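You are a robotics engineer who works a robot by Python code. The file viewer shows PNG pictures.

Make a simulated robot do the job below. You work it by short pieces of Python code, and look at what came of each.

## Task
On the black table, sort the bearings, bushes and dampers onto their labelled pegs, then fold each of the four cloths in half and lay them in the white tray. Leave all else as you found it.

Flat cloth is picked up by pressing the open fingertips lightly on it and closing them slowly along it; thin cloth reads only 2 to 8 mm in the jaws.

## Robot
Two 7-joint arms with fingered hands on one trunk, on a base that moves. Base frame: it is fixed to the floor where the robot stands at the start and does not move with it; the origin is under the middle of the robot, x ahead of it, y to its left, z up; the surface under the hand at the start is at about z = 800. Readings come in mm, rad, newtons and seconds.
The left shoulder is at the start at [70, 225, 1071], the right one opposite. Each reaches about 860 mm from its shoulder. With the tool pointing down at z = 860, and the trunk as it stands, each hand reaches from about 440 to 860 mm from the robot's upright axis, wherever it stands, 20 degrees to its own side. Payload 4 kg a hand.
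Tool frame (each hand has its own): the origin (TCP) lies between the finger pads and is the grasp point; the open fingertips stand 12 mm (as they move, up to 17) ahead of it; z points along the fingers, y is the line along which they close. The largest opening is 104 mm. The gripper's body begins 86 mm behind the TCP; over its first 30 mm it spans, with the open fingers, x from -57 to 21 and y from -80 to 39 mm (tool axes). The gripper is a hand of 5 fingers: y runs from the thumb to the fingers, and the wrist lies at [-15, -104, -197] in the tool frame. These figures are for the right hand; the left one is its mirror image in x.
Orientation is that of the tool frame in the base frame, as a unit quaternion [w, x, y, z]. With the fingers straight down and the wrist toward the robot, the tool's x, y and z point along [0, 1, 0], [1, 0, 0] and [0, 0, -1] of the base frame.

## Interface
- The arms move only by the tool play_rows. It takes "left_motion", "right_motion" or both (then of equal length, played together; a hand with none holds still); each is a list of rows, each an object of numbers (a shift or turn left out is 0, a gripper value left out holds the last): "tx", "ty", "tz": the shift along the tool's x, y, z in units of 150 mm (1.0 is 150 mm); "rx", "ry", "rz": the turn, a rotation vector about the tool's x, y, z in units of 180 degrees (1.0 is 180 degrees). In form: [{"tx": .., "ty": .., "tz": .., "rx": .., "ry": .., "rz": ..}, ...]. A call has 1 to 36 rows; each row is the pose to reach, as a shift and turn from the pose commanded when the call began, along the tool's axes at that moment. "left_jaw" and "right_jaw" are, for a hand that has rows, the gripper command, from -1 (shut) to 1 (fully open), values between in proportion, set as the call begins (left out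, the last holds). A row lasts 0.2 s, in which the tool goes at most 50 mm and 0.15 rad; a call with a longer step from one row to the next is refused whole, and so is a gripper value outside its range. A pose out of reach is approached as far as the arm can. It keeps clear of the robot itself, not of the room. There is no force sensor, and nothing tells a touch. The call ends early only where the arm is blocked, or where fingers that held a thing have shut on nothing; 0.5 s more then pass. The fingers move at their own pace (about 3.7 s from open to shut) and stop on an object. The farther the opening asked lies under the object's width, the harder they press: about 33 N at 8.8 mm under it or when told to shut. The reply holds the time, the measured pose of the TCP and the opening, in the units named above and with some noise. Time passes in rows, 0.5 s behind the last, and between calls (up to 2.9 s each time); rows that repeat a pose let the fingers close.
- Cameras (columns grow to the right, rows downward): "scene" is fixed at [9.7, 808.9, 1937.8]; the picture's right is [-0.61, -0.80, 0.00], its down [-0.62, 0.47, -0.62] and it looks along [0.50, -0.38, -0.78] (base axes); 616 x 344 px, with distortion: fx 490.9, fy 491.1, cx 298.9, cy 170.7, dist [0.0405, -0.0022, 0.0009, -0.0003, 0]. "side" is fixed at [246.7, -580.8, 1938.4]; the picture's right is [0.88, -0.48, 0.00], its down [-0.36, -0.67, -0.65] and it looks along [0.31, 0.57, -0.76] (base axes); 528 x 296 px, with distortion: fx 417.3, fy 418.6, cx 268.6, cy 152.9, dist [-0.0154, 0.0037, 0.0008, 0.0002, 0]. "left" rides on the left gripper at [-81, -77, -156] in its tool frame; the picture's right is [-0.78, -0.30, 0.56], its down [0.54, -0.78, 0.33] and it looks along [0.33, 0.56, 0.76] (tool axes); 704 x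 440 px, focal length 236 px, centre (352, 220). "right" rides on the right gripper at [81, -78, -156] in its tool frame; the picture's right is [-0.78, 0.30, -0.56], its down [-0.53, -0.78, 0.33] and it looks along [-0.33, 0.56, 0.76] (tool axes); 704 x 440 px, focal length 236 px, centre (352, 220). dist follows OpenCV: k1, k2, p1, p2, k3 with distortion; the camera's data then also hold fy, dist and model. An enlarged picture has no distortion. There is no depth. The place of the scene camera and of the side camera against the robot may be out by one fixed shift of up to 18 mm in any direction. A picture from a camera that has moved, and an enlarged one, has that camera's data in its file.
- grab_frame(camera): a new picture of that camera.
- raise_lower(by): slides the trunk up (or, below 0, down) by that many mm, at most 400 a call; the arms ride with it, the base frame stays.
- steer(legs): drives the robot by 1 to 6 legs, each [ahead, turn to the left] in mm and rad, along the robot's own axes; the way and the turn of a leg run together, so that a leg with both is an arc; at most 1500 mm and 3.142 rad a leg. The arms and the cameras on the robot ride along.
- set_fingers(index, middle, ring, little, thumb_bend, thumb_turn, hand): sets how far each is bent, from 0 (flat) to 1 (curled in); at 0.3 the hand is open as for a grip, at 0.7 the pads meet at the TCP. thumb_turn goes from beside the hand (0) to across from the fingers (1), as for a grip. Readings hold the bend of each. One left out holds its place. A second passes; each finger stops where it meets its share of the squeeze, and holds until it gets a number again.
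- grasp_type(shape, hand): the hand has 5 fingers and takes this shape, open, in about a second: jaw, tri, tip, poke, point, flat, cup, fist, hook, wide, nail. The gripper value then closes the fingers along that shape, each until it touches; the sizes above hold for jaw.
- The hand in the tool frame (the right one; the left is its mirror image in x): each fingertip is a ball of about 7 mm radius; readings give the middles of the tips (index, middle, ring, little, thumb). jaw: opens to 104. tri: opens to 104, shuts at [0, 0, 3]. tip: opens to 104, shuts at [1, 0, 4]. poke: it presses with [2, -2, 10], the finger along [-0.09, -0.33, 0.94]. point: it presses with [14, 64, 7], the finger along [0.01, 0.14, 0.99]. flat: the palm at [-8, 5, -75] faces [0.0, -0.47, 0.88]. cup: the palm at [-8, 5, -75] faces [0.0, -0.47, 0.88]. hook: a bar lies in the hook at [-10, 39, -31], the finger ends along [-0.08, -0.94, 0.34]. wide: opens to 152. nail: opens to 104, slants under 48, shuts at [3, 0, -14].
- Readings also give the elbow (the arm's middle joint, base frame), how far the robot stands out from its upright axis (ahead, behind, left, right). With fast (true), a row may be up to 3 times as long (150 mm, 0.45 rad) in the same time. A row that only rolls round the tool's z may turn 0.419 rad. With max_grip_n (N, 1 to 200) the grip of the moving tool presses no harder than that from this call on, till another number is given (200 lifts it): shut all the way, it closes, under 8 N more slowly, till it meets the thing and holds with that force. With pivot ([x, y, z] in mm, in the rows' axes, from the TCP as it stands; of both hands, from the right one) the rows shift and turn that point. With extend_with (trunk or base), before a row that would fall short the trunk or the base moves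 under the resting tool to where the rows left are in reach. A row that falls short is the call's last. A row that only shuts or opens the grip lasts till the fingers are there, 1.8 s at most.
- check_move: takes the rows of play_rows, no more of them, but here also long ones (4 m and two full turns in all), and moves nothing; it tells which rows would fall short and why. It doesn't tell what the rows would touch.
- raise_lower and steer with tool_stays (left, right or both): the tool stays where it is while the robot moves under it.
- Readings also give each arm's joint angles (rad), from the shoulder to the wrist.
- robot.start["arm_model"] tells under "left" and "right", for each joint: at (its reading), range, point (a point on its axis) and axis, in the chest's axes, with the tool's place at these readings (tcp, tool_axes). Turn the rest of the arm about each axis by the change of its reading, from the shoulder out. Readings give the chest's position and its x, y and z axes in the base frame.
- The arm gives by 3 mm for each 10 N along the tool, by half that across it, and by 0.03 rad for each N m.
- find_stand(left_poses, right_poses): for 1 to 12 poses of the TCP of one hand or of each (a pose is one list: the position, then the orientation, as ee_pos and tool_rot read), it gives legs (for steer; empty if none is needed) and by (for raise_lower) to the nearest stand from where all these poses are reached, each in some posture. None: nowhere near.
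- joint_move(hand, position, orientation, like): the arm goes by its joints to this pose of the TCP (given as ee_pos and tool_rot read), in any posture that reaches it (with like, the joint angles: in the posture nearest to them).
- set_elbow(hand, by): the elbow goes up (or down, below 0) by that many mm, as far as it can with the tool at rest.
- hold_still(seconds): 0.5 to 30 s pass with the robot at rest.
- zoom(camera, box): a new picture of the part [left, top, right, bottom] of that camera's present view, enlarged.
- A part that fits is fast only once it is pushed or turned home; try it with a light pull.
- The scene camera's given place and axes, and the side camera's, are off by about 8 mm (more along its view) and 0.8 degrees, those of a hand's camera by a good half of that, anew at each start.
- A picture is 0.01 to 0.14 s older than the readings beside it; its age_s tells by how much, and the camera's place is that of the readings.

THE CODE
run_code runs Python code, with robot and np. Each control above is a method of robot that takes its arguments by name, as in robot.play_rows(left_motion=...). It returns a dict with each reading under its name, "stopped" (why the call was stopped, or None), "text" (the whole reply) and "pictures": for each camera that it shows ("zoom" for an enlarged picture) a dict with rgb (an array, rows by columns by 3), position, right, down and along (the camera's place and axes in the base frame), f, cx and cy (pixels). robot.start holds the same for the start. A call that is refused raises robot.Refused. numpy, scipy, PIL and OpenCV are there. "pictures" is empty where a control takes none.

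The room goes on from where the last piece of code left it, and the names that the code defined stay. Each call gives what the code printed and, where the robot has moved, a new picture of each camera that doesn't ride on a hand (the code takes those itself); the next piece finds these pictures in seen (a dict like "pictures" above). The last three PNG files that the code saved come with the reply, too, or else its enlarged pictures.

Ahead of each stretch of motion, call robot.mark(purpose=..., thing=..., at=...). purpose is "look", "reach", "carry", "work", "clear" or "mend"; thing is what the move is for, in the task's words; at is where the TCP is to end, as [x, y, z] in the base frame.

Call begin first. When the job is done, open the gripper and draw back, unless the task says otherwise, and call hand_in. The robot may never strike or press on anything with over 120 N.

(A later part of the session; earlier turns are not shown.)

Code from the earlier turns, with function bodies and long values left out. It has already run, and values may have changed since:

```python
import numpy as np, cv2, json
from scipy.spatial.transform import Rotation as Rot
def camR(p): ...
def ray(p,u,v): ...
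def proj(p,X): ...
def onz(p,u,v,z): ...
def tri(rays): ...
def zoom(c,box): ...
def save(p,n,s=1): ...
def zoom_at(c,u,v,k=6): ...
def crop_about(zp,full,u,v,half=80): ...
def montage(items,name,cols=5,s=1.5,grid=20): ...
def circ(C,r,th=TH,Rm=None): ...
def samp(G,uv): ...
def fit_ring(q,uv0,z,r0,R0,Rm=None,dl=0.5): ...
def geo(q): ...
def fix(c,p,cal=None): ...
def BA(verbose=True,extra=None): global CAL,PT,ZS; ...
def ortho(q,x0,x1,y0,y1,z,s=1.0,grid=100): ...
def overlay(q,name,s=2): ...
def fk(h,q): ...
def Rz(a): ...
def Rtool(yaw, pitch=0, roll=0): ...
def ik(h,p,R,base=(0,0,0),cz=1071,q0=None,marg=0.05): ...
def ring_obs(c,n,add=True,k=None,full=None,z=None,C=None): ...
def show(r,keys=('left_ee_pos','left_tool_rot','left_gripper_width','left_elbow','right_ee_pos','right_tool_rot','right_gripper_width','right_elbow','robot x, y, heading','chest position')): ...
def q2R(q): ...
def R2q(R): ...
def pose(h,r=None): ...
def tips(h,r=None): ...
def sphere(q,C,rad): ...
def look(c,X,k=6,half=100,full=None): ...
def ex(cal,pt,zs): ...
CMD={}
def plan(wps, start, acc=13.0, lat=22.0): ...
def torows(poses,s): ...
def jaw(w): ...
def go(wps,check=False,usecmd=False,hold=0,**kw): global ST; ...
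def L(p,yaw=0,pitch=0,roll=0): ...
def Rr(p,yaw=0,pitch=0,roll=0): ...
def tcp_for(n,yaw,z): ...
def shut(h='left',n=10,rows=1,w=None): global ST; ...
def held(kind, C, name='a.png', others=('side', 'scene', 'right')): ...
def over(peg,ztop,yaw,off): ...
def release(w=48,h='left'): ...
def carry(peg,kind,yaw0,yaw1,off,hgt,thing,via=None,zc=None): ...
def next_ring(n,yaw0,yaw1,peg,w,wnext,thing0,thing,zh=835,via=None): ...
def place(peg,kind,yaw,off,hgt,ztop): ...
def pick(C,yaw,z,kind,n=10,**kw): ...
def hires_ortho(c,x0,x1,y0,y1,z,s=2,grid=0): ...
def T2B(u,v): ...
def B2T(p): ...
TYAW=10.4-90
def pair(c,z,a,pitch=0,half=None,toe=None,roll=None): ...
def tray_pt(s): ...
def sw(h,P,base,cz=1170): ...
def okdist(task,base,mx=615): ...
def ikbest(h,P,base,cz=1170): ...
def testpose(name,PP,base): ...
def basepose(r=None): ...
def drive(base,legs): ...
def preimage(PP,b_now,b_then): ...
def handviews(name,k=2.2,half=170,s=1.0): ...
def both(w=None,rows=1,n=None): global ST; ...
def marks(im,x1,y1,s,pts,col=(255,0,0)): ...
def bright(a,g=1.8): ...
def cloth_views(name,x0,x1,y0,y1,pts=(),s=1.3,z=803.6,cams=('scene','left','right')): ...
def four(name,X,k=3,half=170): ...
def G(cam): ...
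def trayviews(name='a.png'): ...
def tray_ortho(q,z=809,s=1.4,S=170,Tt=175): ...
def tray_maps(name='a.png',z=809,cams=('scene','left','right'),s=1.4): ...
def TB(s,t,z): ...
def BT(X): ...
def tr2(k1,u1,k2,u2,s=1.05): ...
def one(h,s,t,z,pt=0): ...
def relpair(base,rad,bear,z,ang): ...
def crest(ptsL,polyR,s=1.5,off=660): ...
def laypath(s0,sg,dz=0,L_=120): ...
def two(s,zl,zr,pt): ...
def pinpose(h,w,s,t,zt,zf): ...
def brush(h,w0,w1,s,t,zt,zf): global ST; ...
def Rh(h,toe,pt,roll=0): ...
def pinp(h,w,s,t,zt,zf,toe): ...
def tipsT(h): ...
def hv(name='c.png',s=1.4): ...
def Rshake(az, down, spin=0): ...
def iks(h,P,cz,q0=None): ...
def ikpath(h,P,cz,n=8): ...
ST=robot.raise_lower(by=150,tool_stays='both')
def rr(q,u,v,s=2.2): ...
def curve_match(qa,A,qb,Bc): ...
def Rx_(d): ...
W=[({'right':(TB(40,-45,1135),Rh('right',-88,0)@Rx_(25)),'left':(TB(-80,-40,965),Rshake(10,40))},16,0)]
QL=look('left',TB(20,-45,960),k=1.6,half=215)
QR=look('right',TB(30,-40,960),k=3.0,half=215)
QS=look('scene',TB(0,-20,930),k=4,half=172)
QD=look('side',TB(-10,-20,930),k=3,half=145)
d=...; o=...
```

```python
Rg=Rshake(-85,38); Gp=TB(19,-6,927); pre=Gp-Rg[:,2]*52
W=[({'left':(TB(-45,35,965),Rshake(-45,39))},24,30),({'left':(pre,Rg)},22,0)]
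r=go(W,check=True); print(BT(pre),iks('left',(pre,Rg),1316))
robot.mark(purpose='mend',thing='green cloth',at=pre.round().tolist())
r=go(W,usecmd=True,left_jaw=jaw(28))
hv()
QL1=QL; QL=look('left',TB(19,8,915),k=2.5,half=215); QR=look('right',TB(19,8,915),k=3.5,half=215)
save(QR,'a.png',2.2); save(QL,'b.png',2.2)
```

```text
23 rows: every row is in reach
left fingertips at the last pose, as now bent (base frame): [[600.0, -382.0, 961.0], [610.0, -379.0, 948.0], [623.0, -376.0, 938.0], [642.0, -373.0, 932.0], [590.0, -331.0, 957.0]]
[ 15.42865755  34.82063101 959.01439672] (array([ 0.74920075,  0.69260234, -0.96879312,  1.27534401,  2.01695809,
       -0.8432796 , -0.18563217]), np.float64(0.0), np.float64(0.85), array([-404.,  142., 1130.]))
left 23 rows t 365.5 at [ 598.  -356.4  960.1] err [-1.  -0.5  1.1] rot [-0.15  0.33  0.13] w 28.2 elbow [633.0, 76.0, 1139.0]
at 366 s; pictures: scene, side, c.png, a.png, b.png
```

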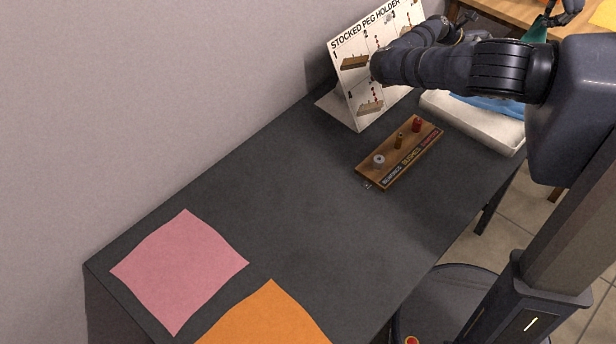

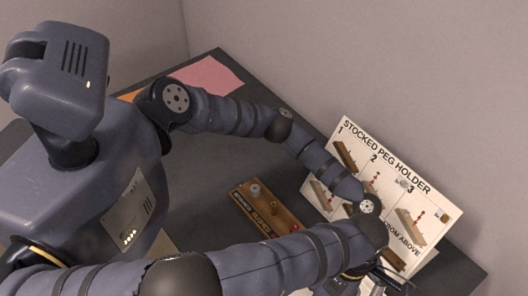

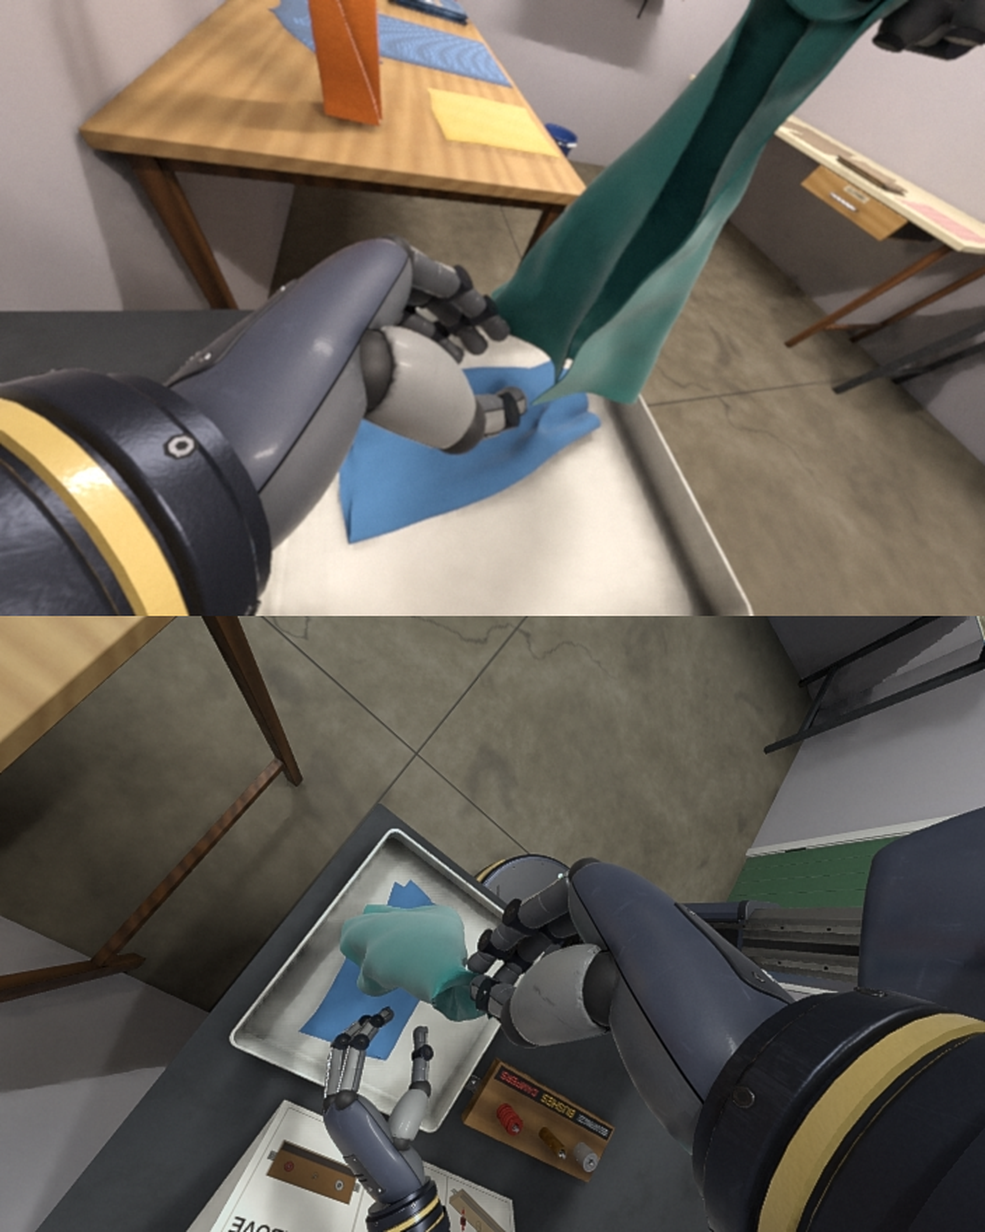

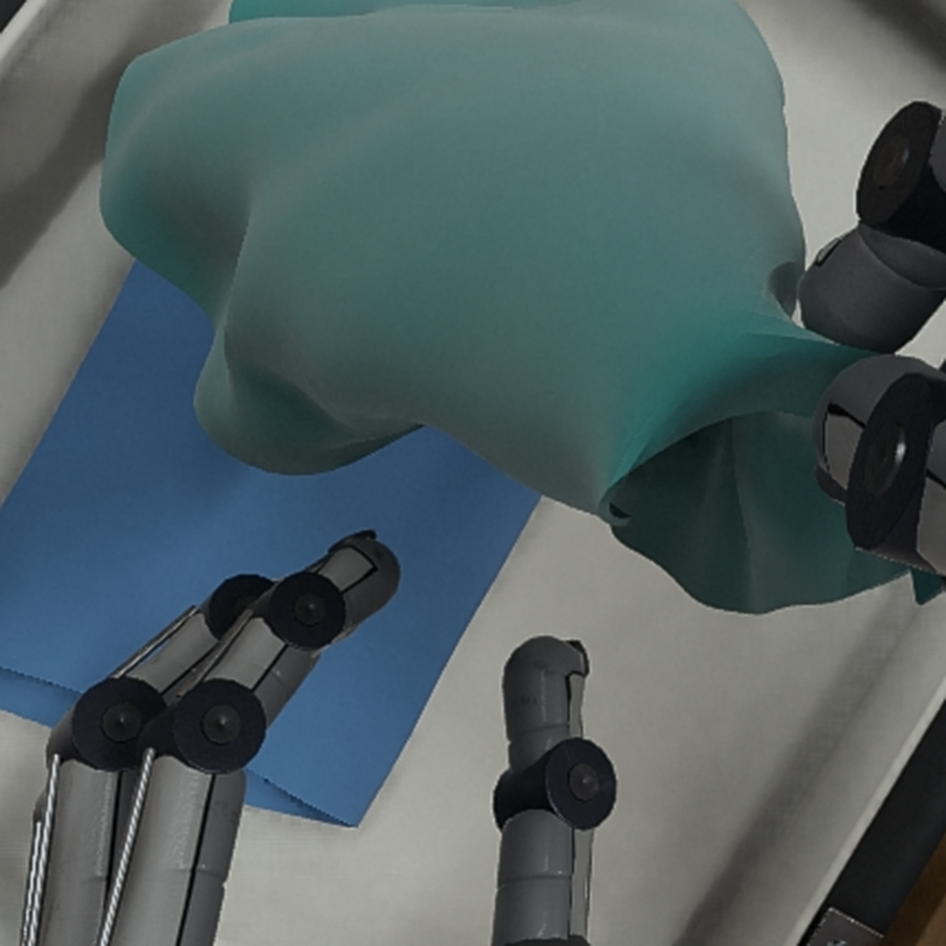

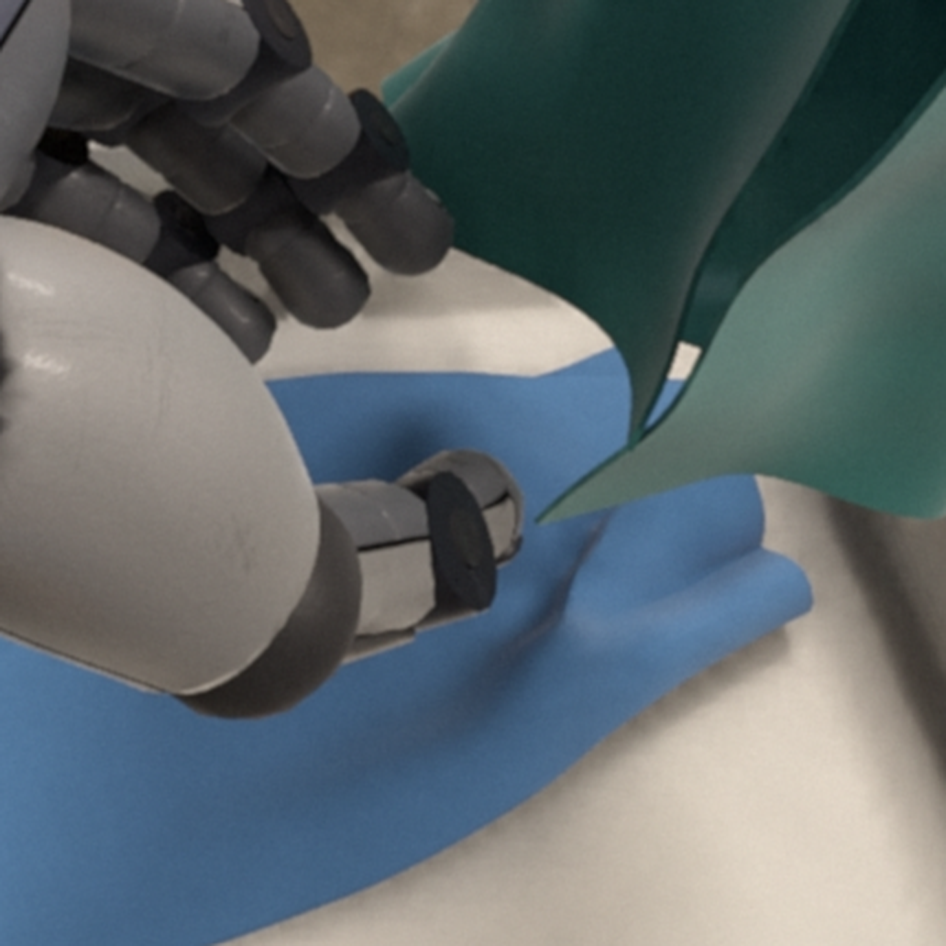

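```python
X,e=tri([rr(QL1,306,413),rr(QL,538,522)]); print('LR',BT(X).round(1),e)
X2,e=tri([rr(QL1,347,351),rr(QL,633,446)]); print('TL',BT(X2).round(1),e)
print('side'); curve_match(QL,[(580,485),(630,448),(680,400),(710,340),(760,265),(840,195)],QL1,[(306,413),(355,350),(425,275),(480,215),(540,140),(640,60),(730,0)])
print('hem'); curve_match(QL,[(600,502),(680,480),(750,475),(840,497),(920,518)],QL1,[(306,413),(335,480),(365,550),(373,620),(375,690),(390,745),(410,775),(465,810)])
```

```text
LR [  7.6  -1.6 922.3] [0.5587302216087476, 0.5587302216088598]
TL [  3.8  -2.4 957.7] [0.2490940775345286, 0.2490940775345886]
side
(580, 485) [325. 389.] [  6.5  -2.6 938.1] 0.1
(630, 448) [345. 363.] [  4.9  -3.9 954. ] 0.1
(680, 400) [372. 332.] [  4.5  -4.6 970.1] 0.0
(710, 340) [403. 298.] [  6.7  -3.5 983.7] 0.1
(760, 265) [440. 258.] [  8.2  -3.2 999.6] 0.1
(840, 195) [478. 217.] [   7.2   -4.9 1016.1] 0.1
hem
(600, 502) [321. 448.] [  9.3 -14.2 922.5] 0.0
(680, 480) [347. 509.] [ 13.1 -33.5 919.8] 0.0
(750, 475) [380. 707.] [ 29.7 -80.1 878.1] 0.0
(840, 497) [355. 526.] [ -1.7 -48.3 941.6] 0.0
(920, 518) [347. 509.] [-11.7 -49.7 955.4] 0.0
at 366 s; pictures: none, as the robot has not moved
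```

```python
Rg=Rshake(-85,25); Gp=TB(9,-10,933)
robot.mark(purpose='mend',thing='green cloth',at=Gp.round().tolist())
r=go([({'left':(Gp-Rg[:,2]*30+[0,0,-3],Rg)},12,8),({'left':(Gp,Rg)},9,0)],usecmd=True,left_jaw=jaw(22))
save(look('left',Gp,k=2.5,half=215),'a.png',2.0)
save(look('right',Gp,k=3.5,half=215),'b.png',2.0)
```

```text
left 10 rows t 368.1 at [ 553.7 -358.3  934. ] err [-0.1 -0.6  1. ] rot [-0.17 -0.18  0.13] w 22.3 elbow [605.0, 70.0, 1101.0]
at 368 s; pictures: scene, side, a.png, b.png
```

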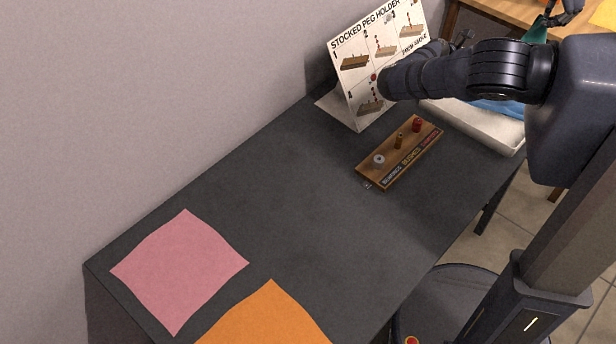

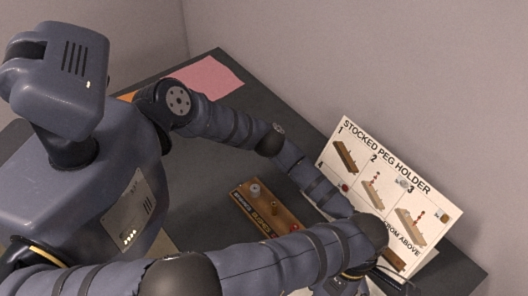

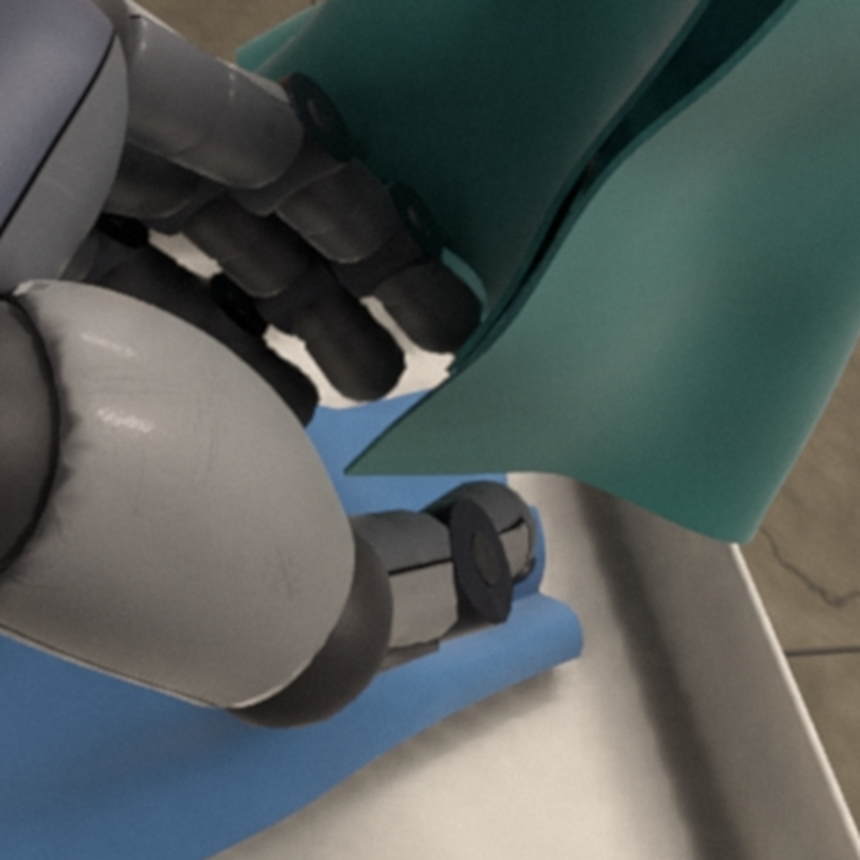

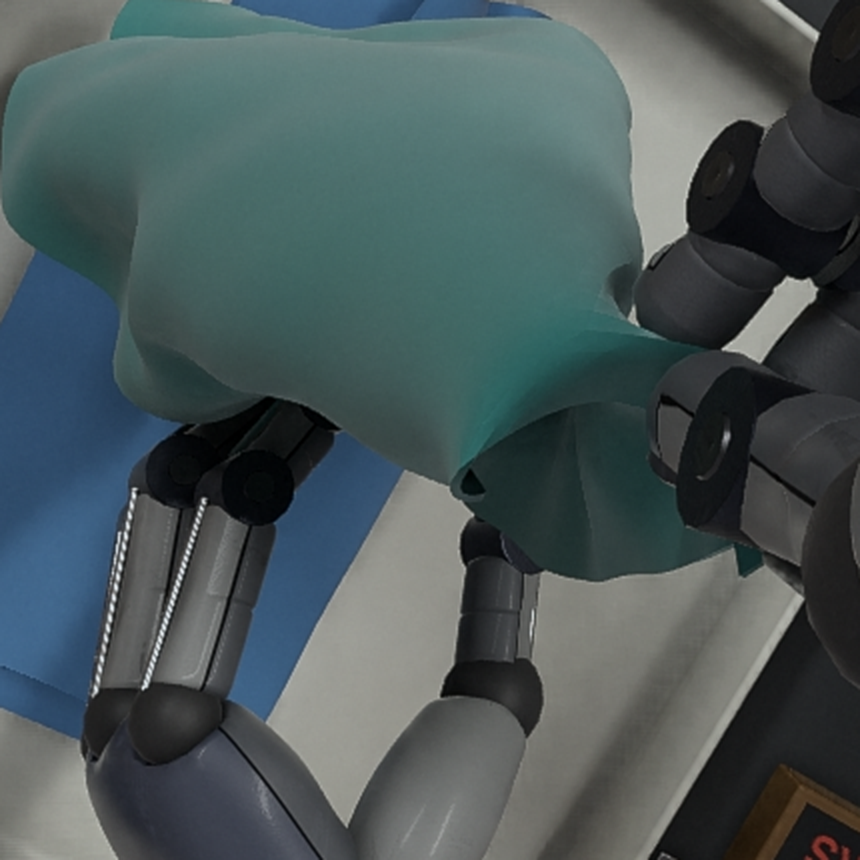

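```python
shut('left',n=20,rows=1)
RR=Rh('right',-82,0)@Rx_(22)
def lr(a,mid,dist=203):
    # a: slope of the held edge, deg (90 = left hand straight below)
    v=np.array([0,np.cos(np.radians(a)),-np.sin(np.radians(a))])*dist/2
    return TB(*(np.array(mid)+v)),TB(*(np.array(mid)-v))
W=[]
for a,mid,dn in((55,(10,-10,1052),45),(25,(-15,0,1075),65),(0,(-40,3,1095),80)):
    pl,pr=lr(a,mid); W.append(({'left':(pl,Rshake(-90,dn)),'right':(pr,RR)},18,20 if a else 0))
r=go(W,check=True)
save(look('left',Gp,k=2.5,half=215),'a.png',2.0)
```

```text
t 370.3 None w 0.0 [553.5, -358.1, 933.9] [[-4.0, 4.0, 5.5], [13.5, -1.2, 4.3], [26.7, -0.5, 0.2], [42.8, 2.4, -11.3], [0.0, -4.4, 3.3]]
18 rows: every row is in reach
left fingertips at the last pose, as now bent (base frame): [[652.0, -294.0, 1091.0], [670.0, -285.0, 1089.0], [684.0, -284.0, 1090.0], [702.0, -283.0, 1099.0], [656.0, -284.0, 1092.0]]
right fingertips at the last pose, as now bent (base frame): [[455.0, -334.0, 1088.0], [449.0, -316.0, 1089.0], [447.0, -299.0, 1094.0], [437.0, -288.0, 1104.0], [463.0, -324.0, 1096.0]]
at 371 s; pictures: scene, side, a.png
```

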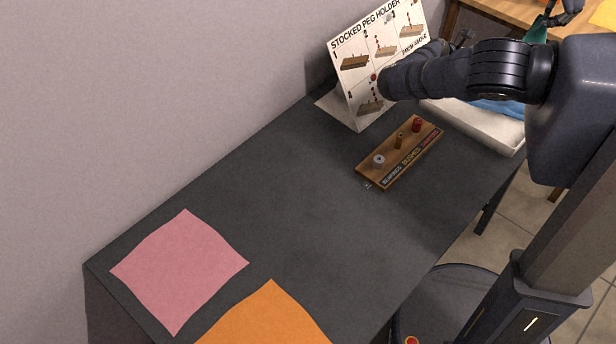

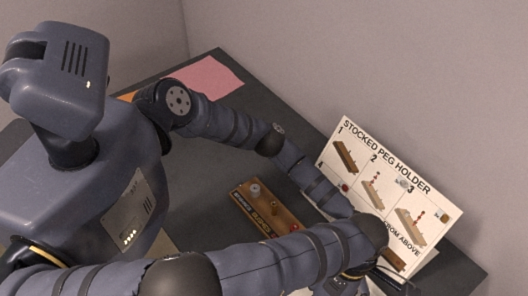

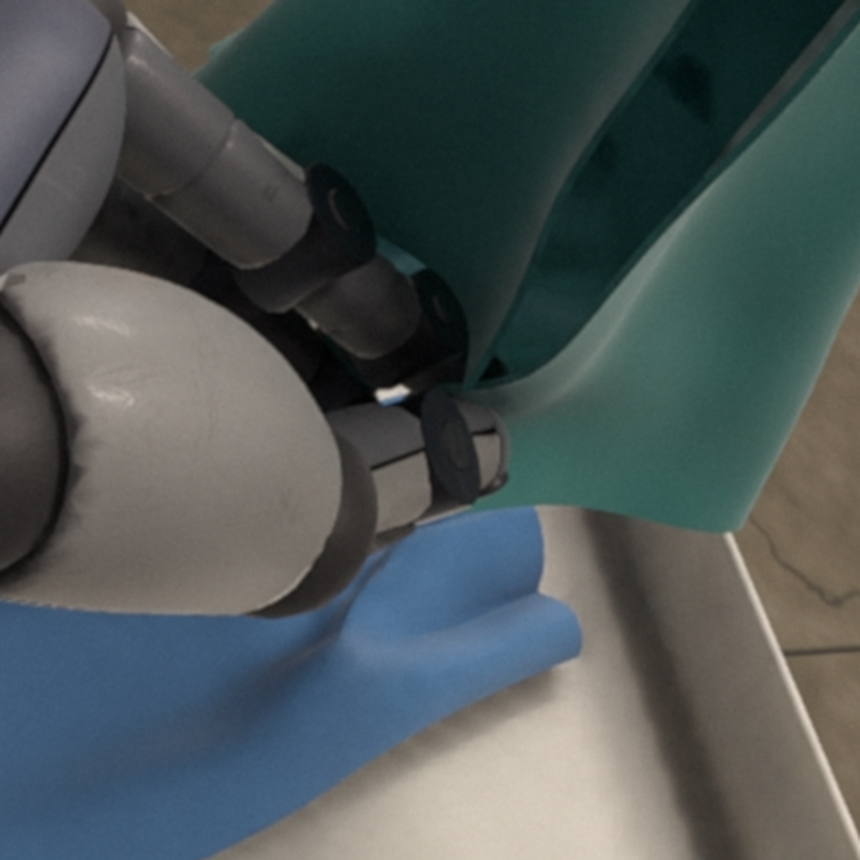

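```python
robot.mark(purpose='mend',thing='green cloth',at=W[-1][0]['left'][0].round().tolist())
r=go(W,usecmd=True)
hv()
save(look('scene',TB(-40,0,980),k=2.6,half=172),'a.png',2.5)
save(look('side',TB(-40,0,980),k=2.6,half=145),'b.png',2.5)
```

```text
left 18 rows t 375.6 at [ 657.3 -288.8 1095.9] err [-0.3 -0.   0.9] rot [-0.33 -0.01  0.34] w 0.0 elbow [678.0, 133.0, 1259.0]
right 18 rows t 375.6 at [ 456.8 -326.1 1095.8] err [-1.1 -0.7  0.8] rot [-0.17 -0.24  0.13] w 3.1 elbow [245.0, -332.0, 1528.0]
at 379 s; pictures: scene, side, c.png, a.png, b.png
```

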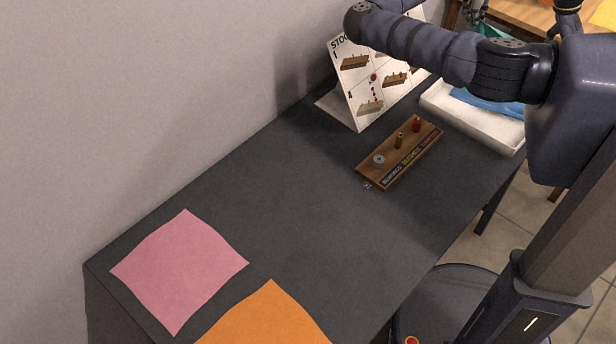

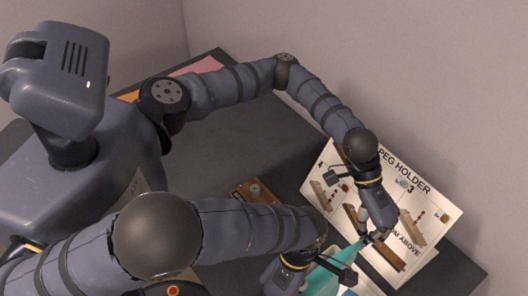

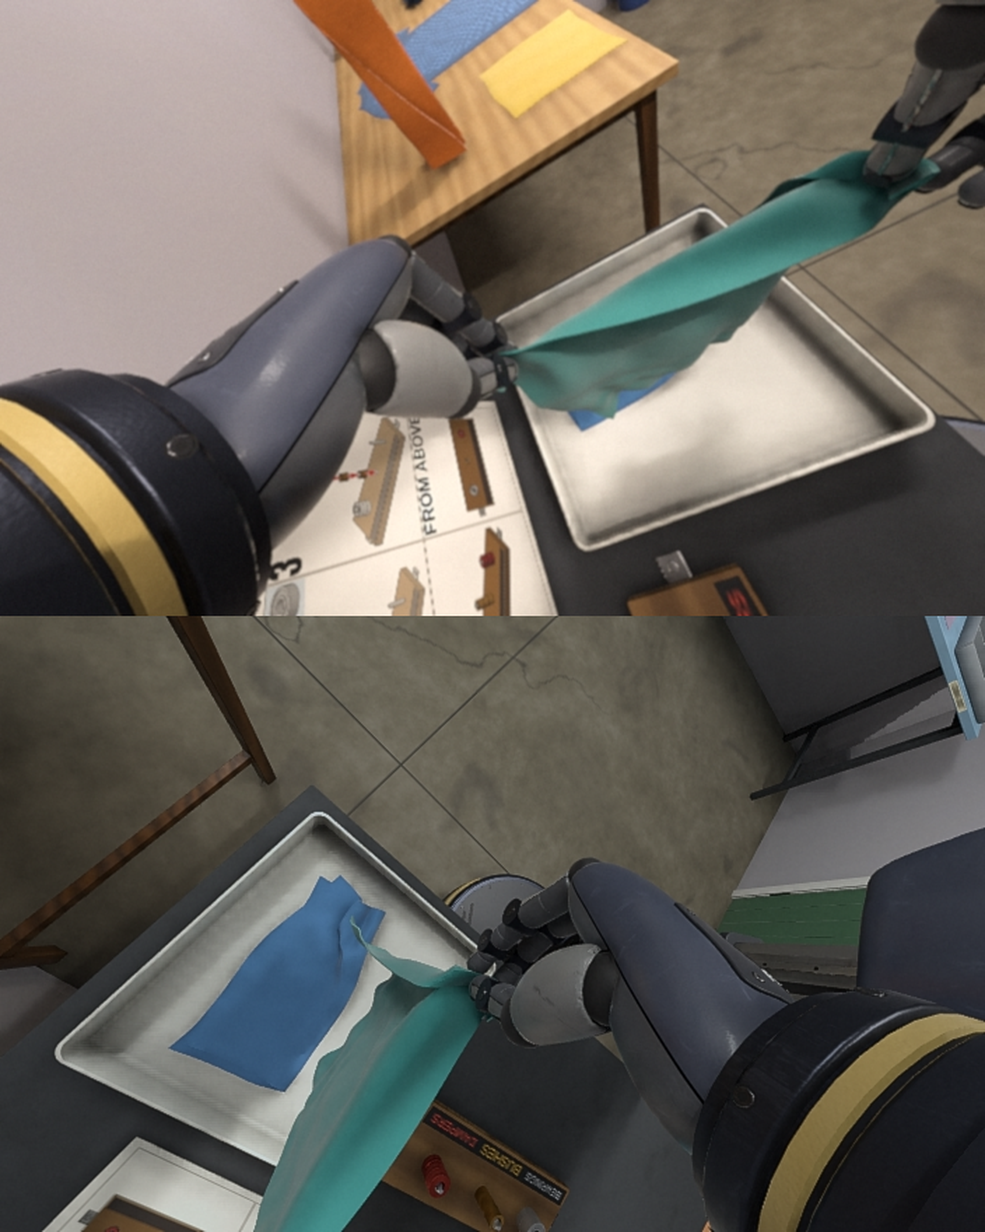

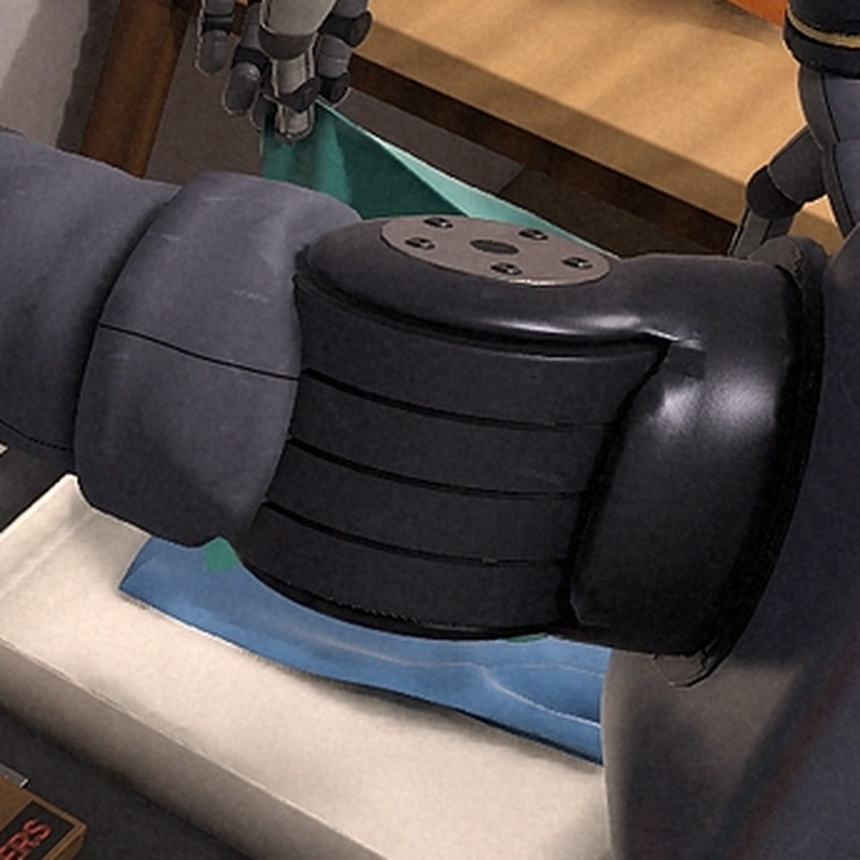

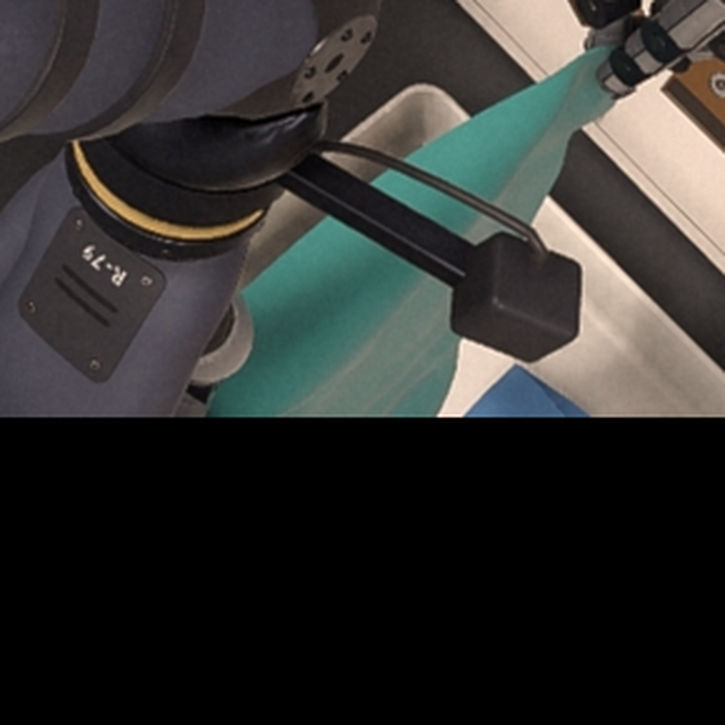

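```python
QL=look('left',TB(-30,0,900),k=2.2,half=215); QR=look('right',TB(-25,-30,900),k=1.8,half=215)
save(QL,'a.png',2.2); save(QR,'b.png',2.2)
qr=G('right')
save(tray_ortho(qr,865,2.0),'c.png')
def PPg(s,z,pl=0,yaw=-82,bp=22,pr=0,tl=104.5,tr=-98.5,dzr=0,dsr=0):
    return {'left':(TB(s,tl,z),Rh('left',0,pl,10)),'right':(TB(s+dsr,tr,z+dzr),Rh('right',yaw,pr)@Rx_(bp))}
W=[(PPg(-125,1065),16,10),(PPg(-122,1040),10,10),(PPg(15,915),12,5),(PPg(-60,890),12,20),(PPg(-98,822),10,0)]
r=go(W,check=True)
for pr in(-15,-30): r=go([(PPg(-125,1065,pr=pr),16,0)],check=True)
```

```text
39 rows: right hand would fall short: row 2, 3, 4, 5, 6, 7, 8, 9, 10, 11, 12, 13, 14, 15, 16, 17, 18, 19, 20 (row 2: the arm would meet the robot's body; short by 33.0 mm and 0.0 rad; another posture of the arm reaches the last pose; with extend_with the robot looks for a place from which the rows are in reach)
left fingertips at the last pose, as now bent (base frame): [[642.0, -238.0, 818.0], [658.0, -228.0, 816.0], [674.0, -226.0, 818.0], [692.0, -225.0, 827.0], [646.0, -228.0, 819.0]]
right fingertips at the last pose, as now bent (base frame): [[443.0, -277.0, 815.0], [438.0, -259.0, 817.0], [436.0, -242.0, 821.0], [425.0, -230.0, 832.0], [451.0, -267.0, 823.0]]
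7 rows: every row is in reach
left fingertips at the last pose, as now bent (base frame): [[637.0, -212.0, 1061.0], [653.0, -202.0, 1059.0], [669.0, -200.0, 1061.0], [686.0, -199.0, 1070.0], [640.0, -202.0, 1063.0]]
right fingertips at the last pose, as now bent (base frame): [[438.0, -249.0, 1056.0], [433.0, -232.0, 1062.0], [431.0, -216.0, 1071.0], [421.0, -208.0, 1085.0], [447.0, -241.0, 1066.0]]
11 rows: every row is in reach
left fingertips at the last pose, as now bent (base frame): [[637.0, -212.0, 1061.0], [653.0, -202.0, 1059.0], [669.0, -200.0, 1061.0], [686.0, -199.0, 1070.0], [640.0, -202.0, 1063.0]]
right fingertips at the last pose, as now bent (base frame): [[438.0, -246.0, 1055.0], [433.0, -231.0, 1065.0], [432.0, -219.0, 1078.0], [422.0, -214.0, 1094.0], [447.0, -241.0, 1066.0]]
at 379 s; pictures: scene, side, a.png, b.png, c.png
```

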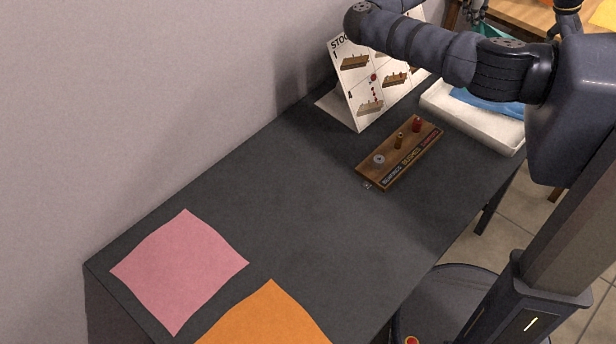

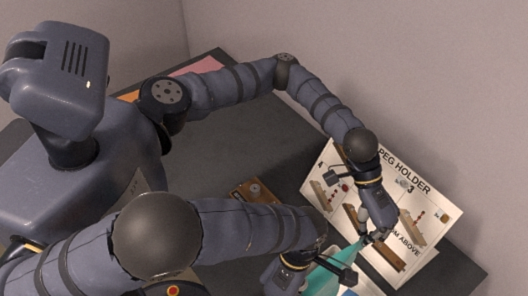

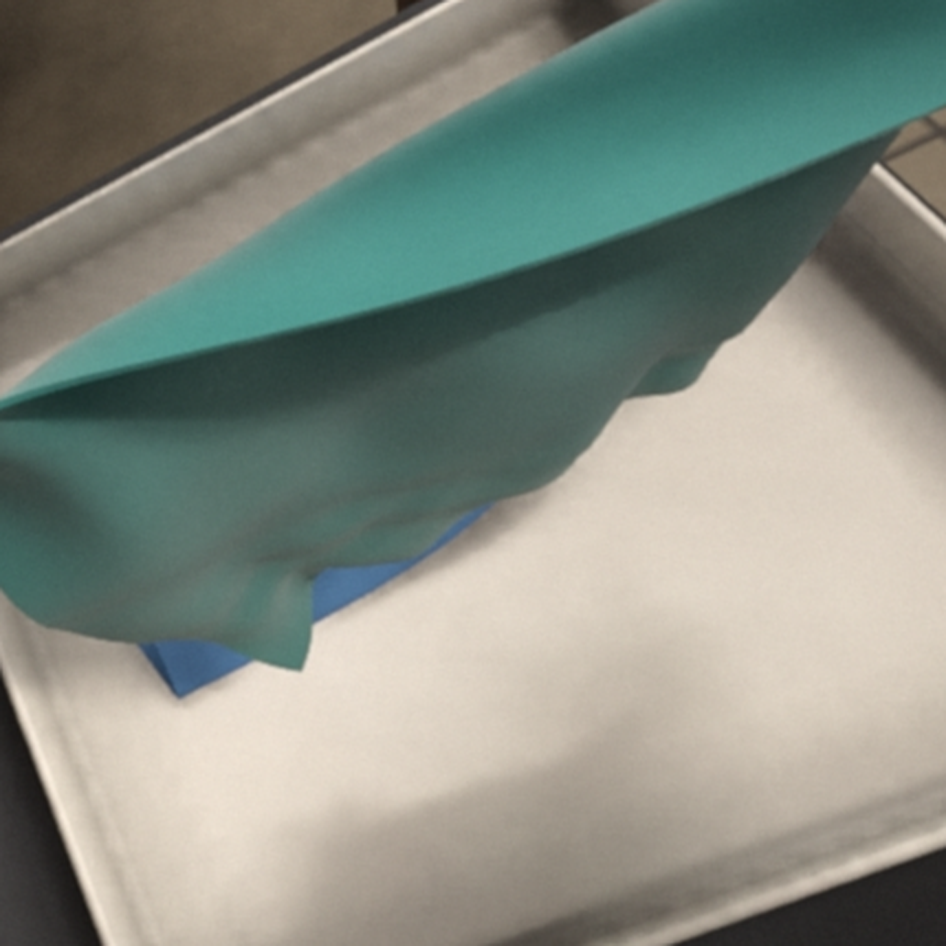

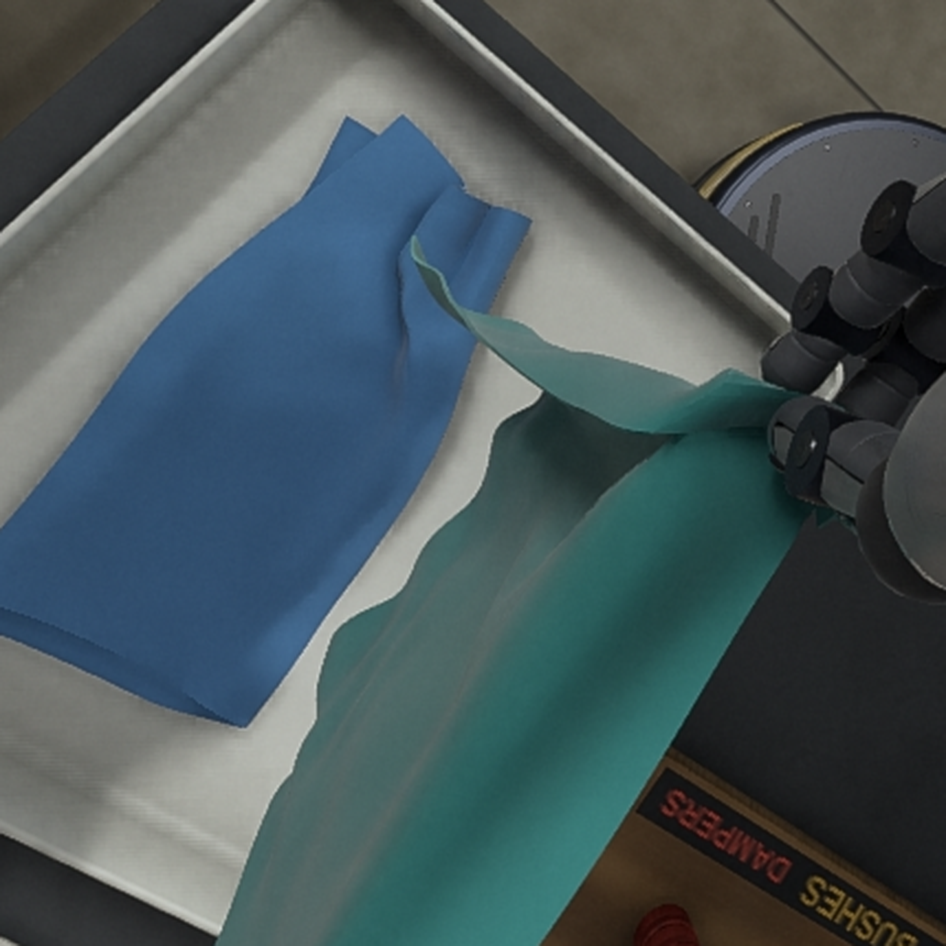

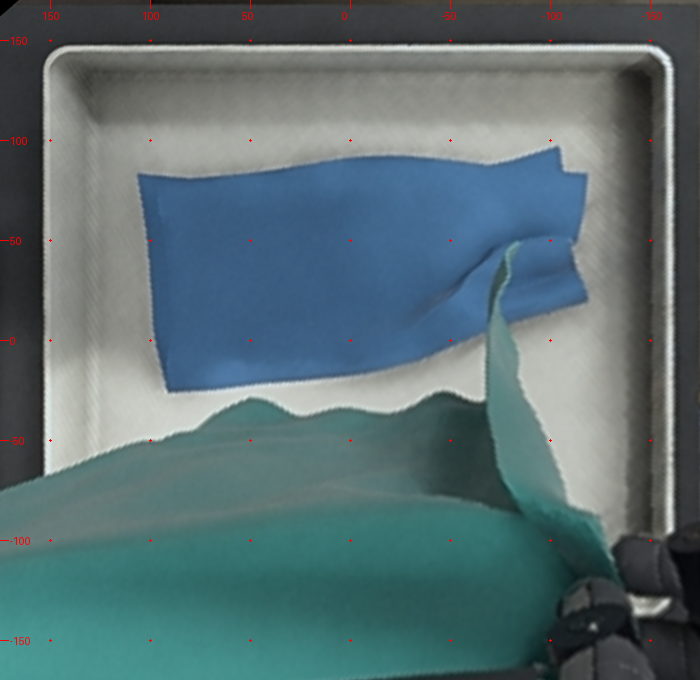

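```python
Rstar=Rz(TYAW)@np.c_[[0,0,-1.],[-1,0,0],[0,1,0]]
R1=CMD['right'][1]; rv=Rot.from_matrix(Rstar@R1.T).as_rotvec(); print(np.degrees(np.linalg.norm(rv)),(Rz(-TYAW)@rv/np.linalg.norm(rv)).round(2))
def Rmix(f): return Rot.from_rotvec(rv*f).as_matrix()@R1
def short(r):
    t=r['text'].split('\n')[0]; return t[:260]
def chk(W):
    hs=[h for h in('left','right') if any(h in w[0] for w in W)]; start={h:pose(h) for h in hs}; tr=plan(W,start); n=len(tr[hs[0]]); st=max(1,int(np.ceil(n/36)))
    return n,short(robot.check_move(**{h+'_motion':torows(tr[h][::-1][::st][::-1],start[h]) for h in hs}))
for f in(.2,.35,.5):
    print(f,(Rz(-TYAW)@Rmix(f)).round(2).T.tolist()); print(chk([({'right':(TB(-120,-98,1070),Rmix(f)),'left':PPg(-120,1070)['left']},16,0)]))
for yaw,bp,pr in((-82,35,-35),(-82,45,-45),(-70,45,-45),(-70,40,-30),(-60,50,-50)):
    R_=Rh('right',yaw,pr)@Rx_(bp); print(yaw,bp,pr,'angle to ideal',np.degrees(Rot.from_matrix(Rstar@R_.T).magnitude()).round(),(Rz(-TYAW)@R_).round(2).T.tolist())
    print('  ',chk([(PPg(-120,1070,yaw=yaw,bp=bp,pr=pr),16,0)]))
```

```text
112.27417203806469 [ 0.43  0.74 -0.52]
0.2 [[0.96, -0.04, -0.28], [-0.18, -0.84, -0.51], [-0.21, 0.55, -0.81]]
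(9, 'every row is in reach')
0.35 [[0.86, -0.13, -0.49], [-0.42, -0.72, -0.55], [-0.28, 0.68, -0.68]]
(14, 'every row is in reach')
0.5 [[0.71, -0.18, -0.68], [-0.64, -0.57, -0.51], [-0.3, 0.8, -0.52]]
(20, 'every row is in reach')
-82 35 -35 angle to ideal 79.0 [[0.81, 0.14, -0.57], [-0.24, -0.81, -0.54], [-0.54, 0.57, -0.63]]
   (14, 'every row is in reach')
-82 45 -45 angle to ideal 65.0 [[0.7, 0.14, -0.7], [-0.43, -0.7, -0.57], [-0.57, 0.7, -0.43]]
   (19, 'every row is in reach')
-70 45 -45 angle to ideal 71.0 [[0.66, 0.34, -0.66], [-0.33, -0.66, -0.67], [-0.67, 0.66, -0.33]]
   (20, 'every row is in reach')
-70 40 -30 angle to ideal 85.0 [[0.81, 0.34, -0.47], [-0.09, -0.72, -0.69], [-0.57, 0.6, -0.55]]
   (15, 'every row is in reach')
-60 50 -50 angle to ideal 69.0 [[0.56, 0.5, -0.66], [-0.38, -0.56, -0.74], [-0.74, 0.66, -0.12]]
   (24, 'every row is in reach')
at 379 s; pictures: scene, side
```

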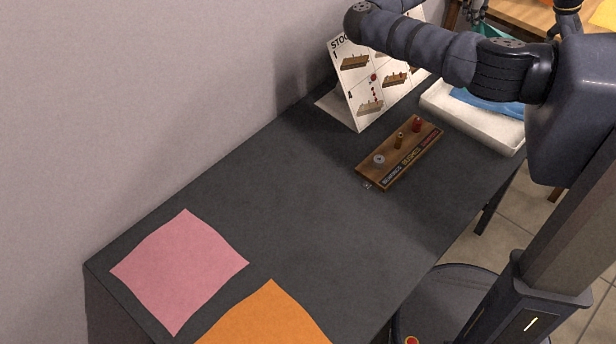

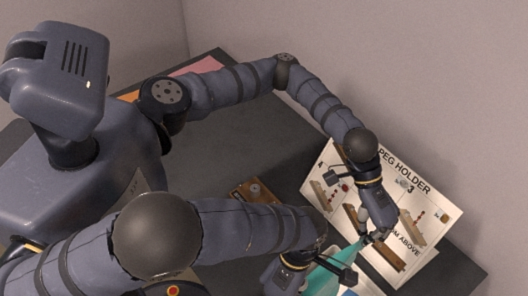

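```python
def PG(s,z,f,pl=0,dsr=0,dzr=0,tl=106,tr=-97):
    return {'left':(TB(s,tl,z),Rh('left',0,pl,10)),'right':(TB(s+dsr,tr,z+dzr),Rmix(f))}
W=[(PG(-118,1072,.5,dzr=-10),16,0)]
robot.mark(purpose='mend',thing='green cloth',at=W[-1][0]['left'][0].round().tolist())
r=go(W,usecmd=True)
hv()
save(tray_ortho(G('right'),835,2.0),'a.png')
save(look('scene',TB(-118,0,930),k=2.6,half=172),'b.png',2.5)
```

```text
left 20 rows t 383.7 at [ 644.5 -211.5 1072.5] err [-0.5  0.3  0.5] rot [-0.34 -0.01  0.23] w 0.0 elbow [658.0, 211.0, 1271.0]
right 20 rows t 383.7 at [ 443.9 -249.2 1063.4] err [-1.4 -0.8  1.4] rot [-0.11 -0.43  0.35] w 0.6 elbow [155.0, -495.0, 1422.0]
at 386 s; pictures: scene, side, c.png, a.png, b.png
```

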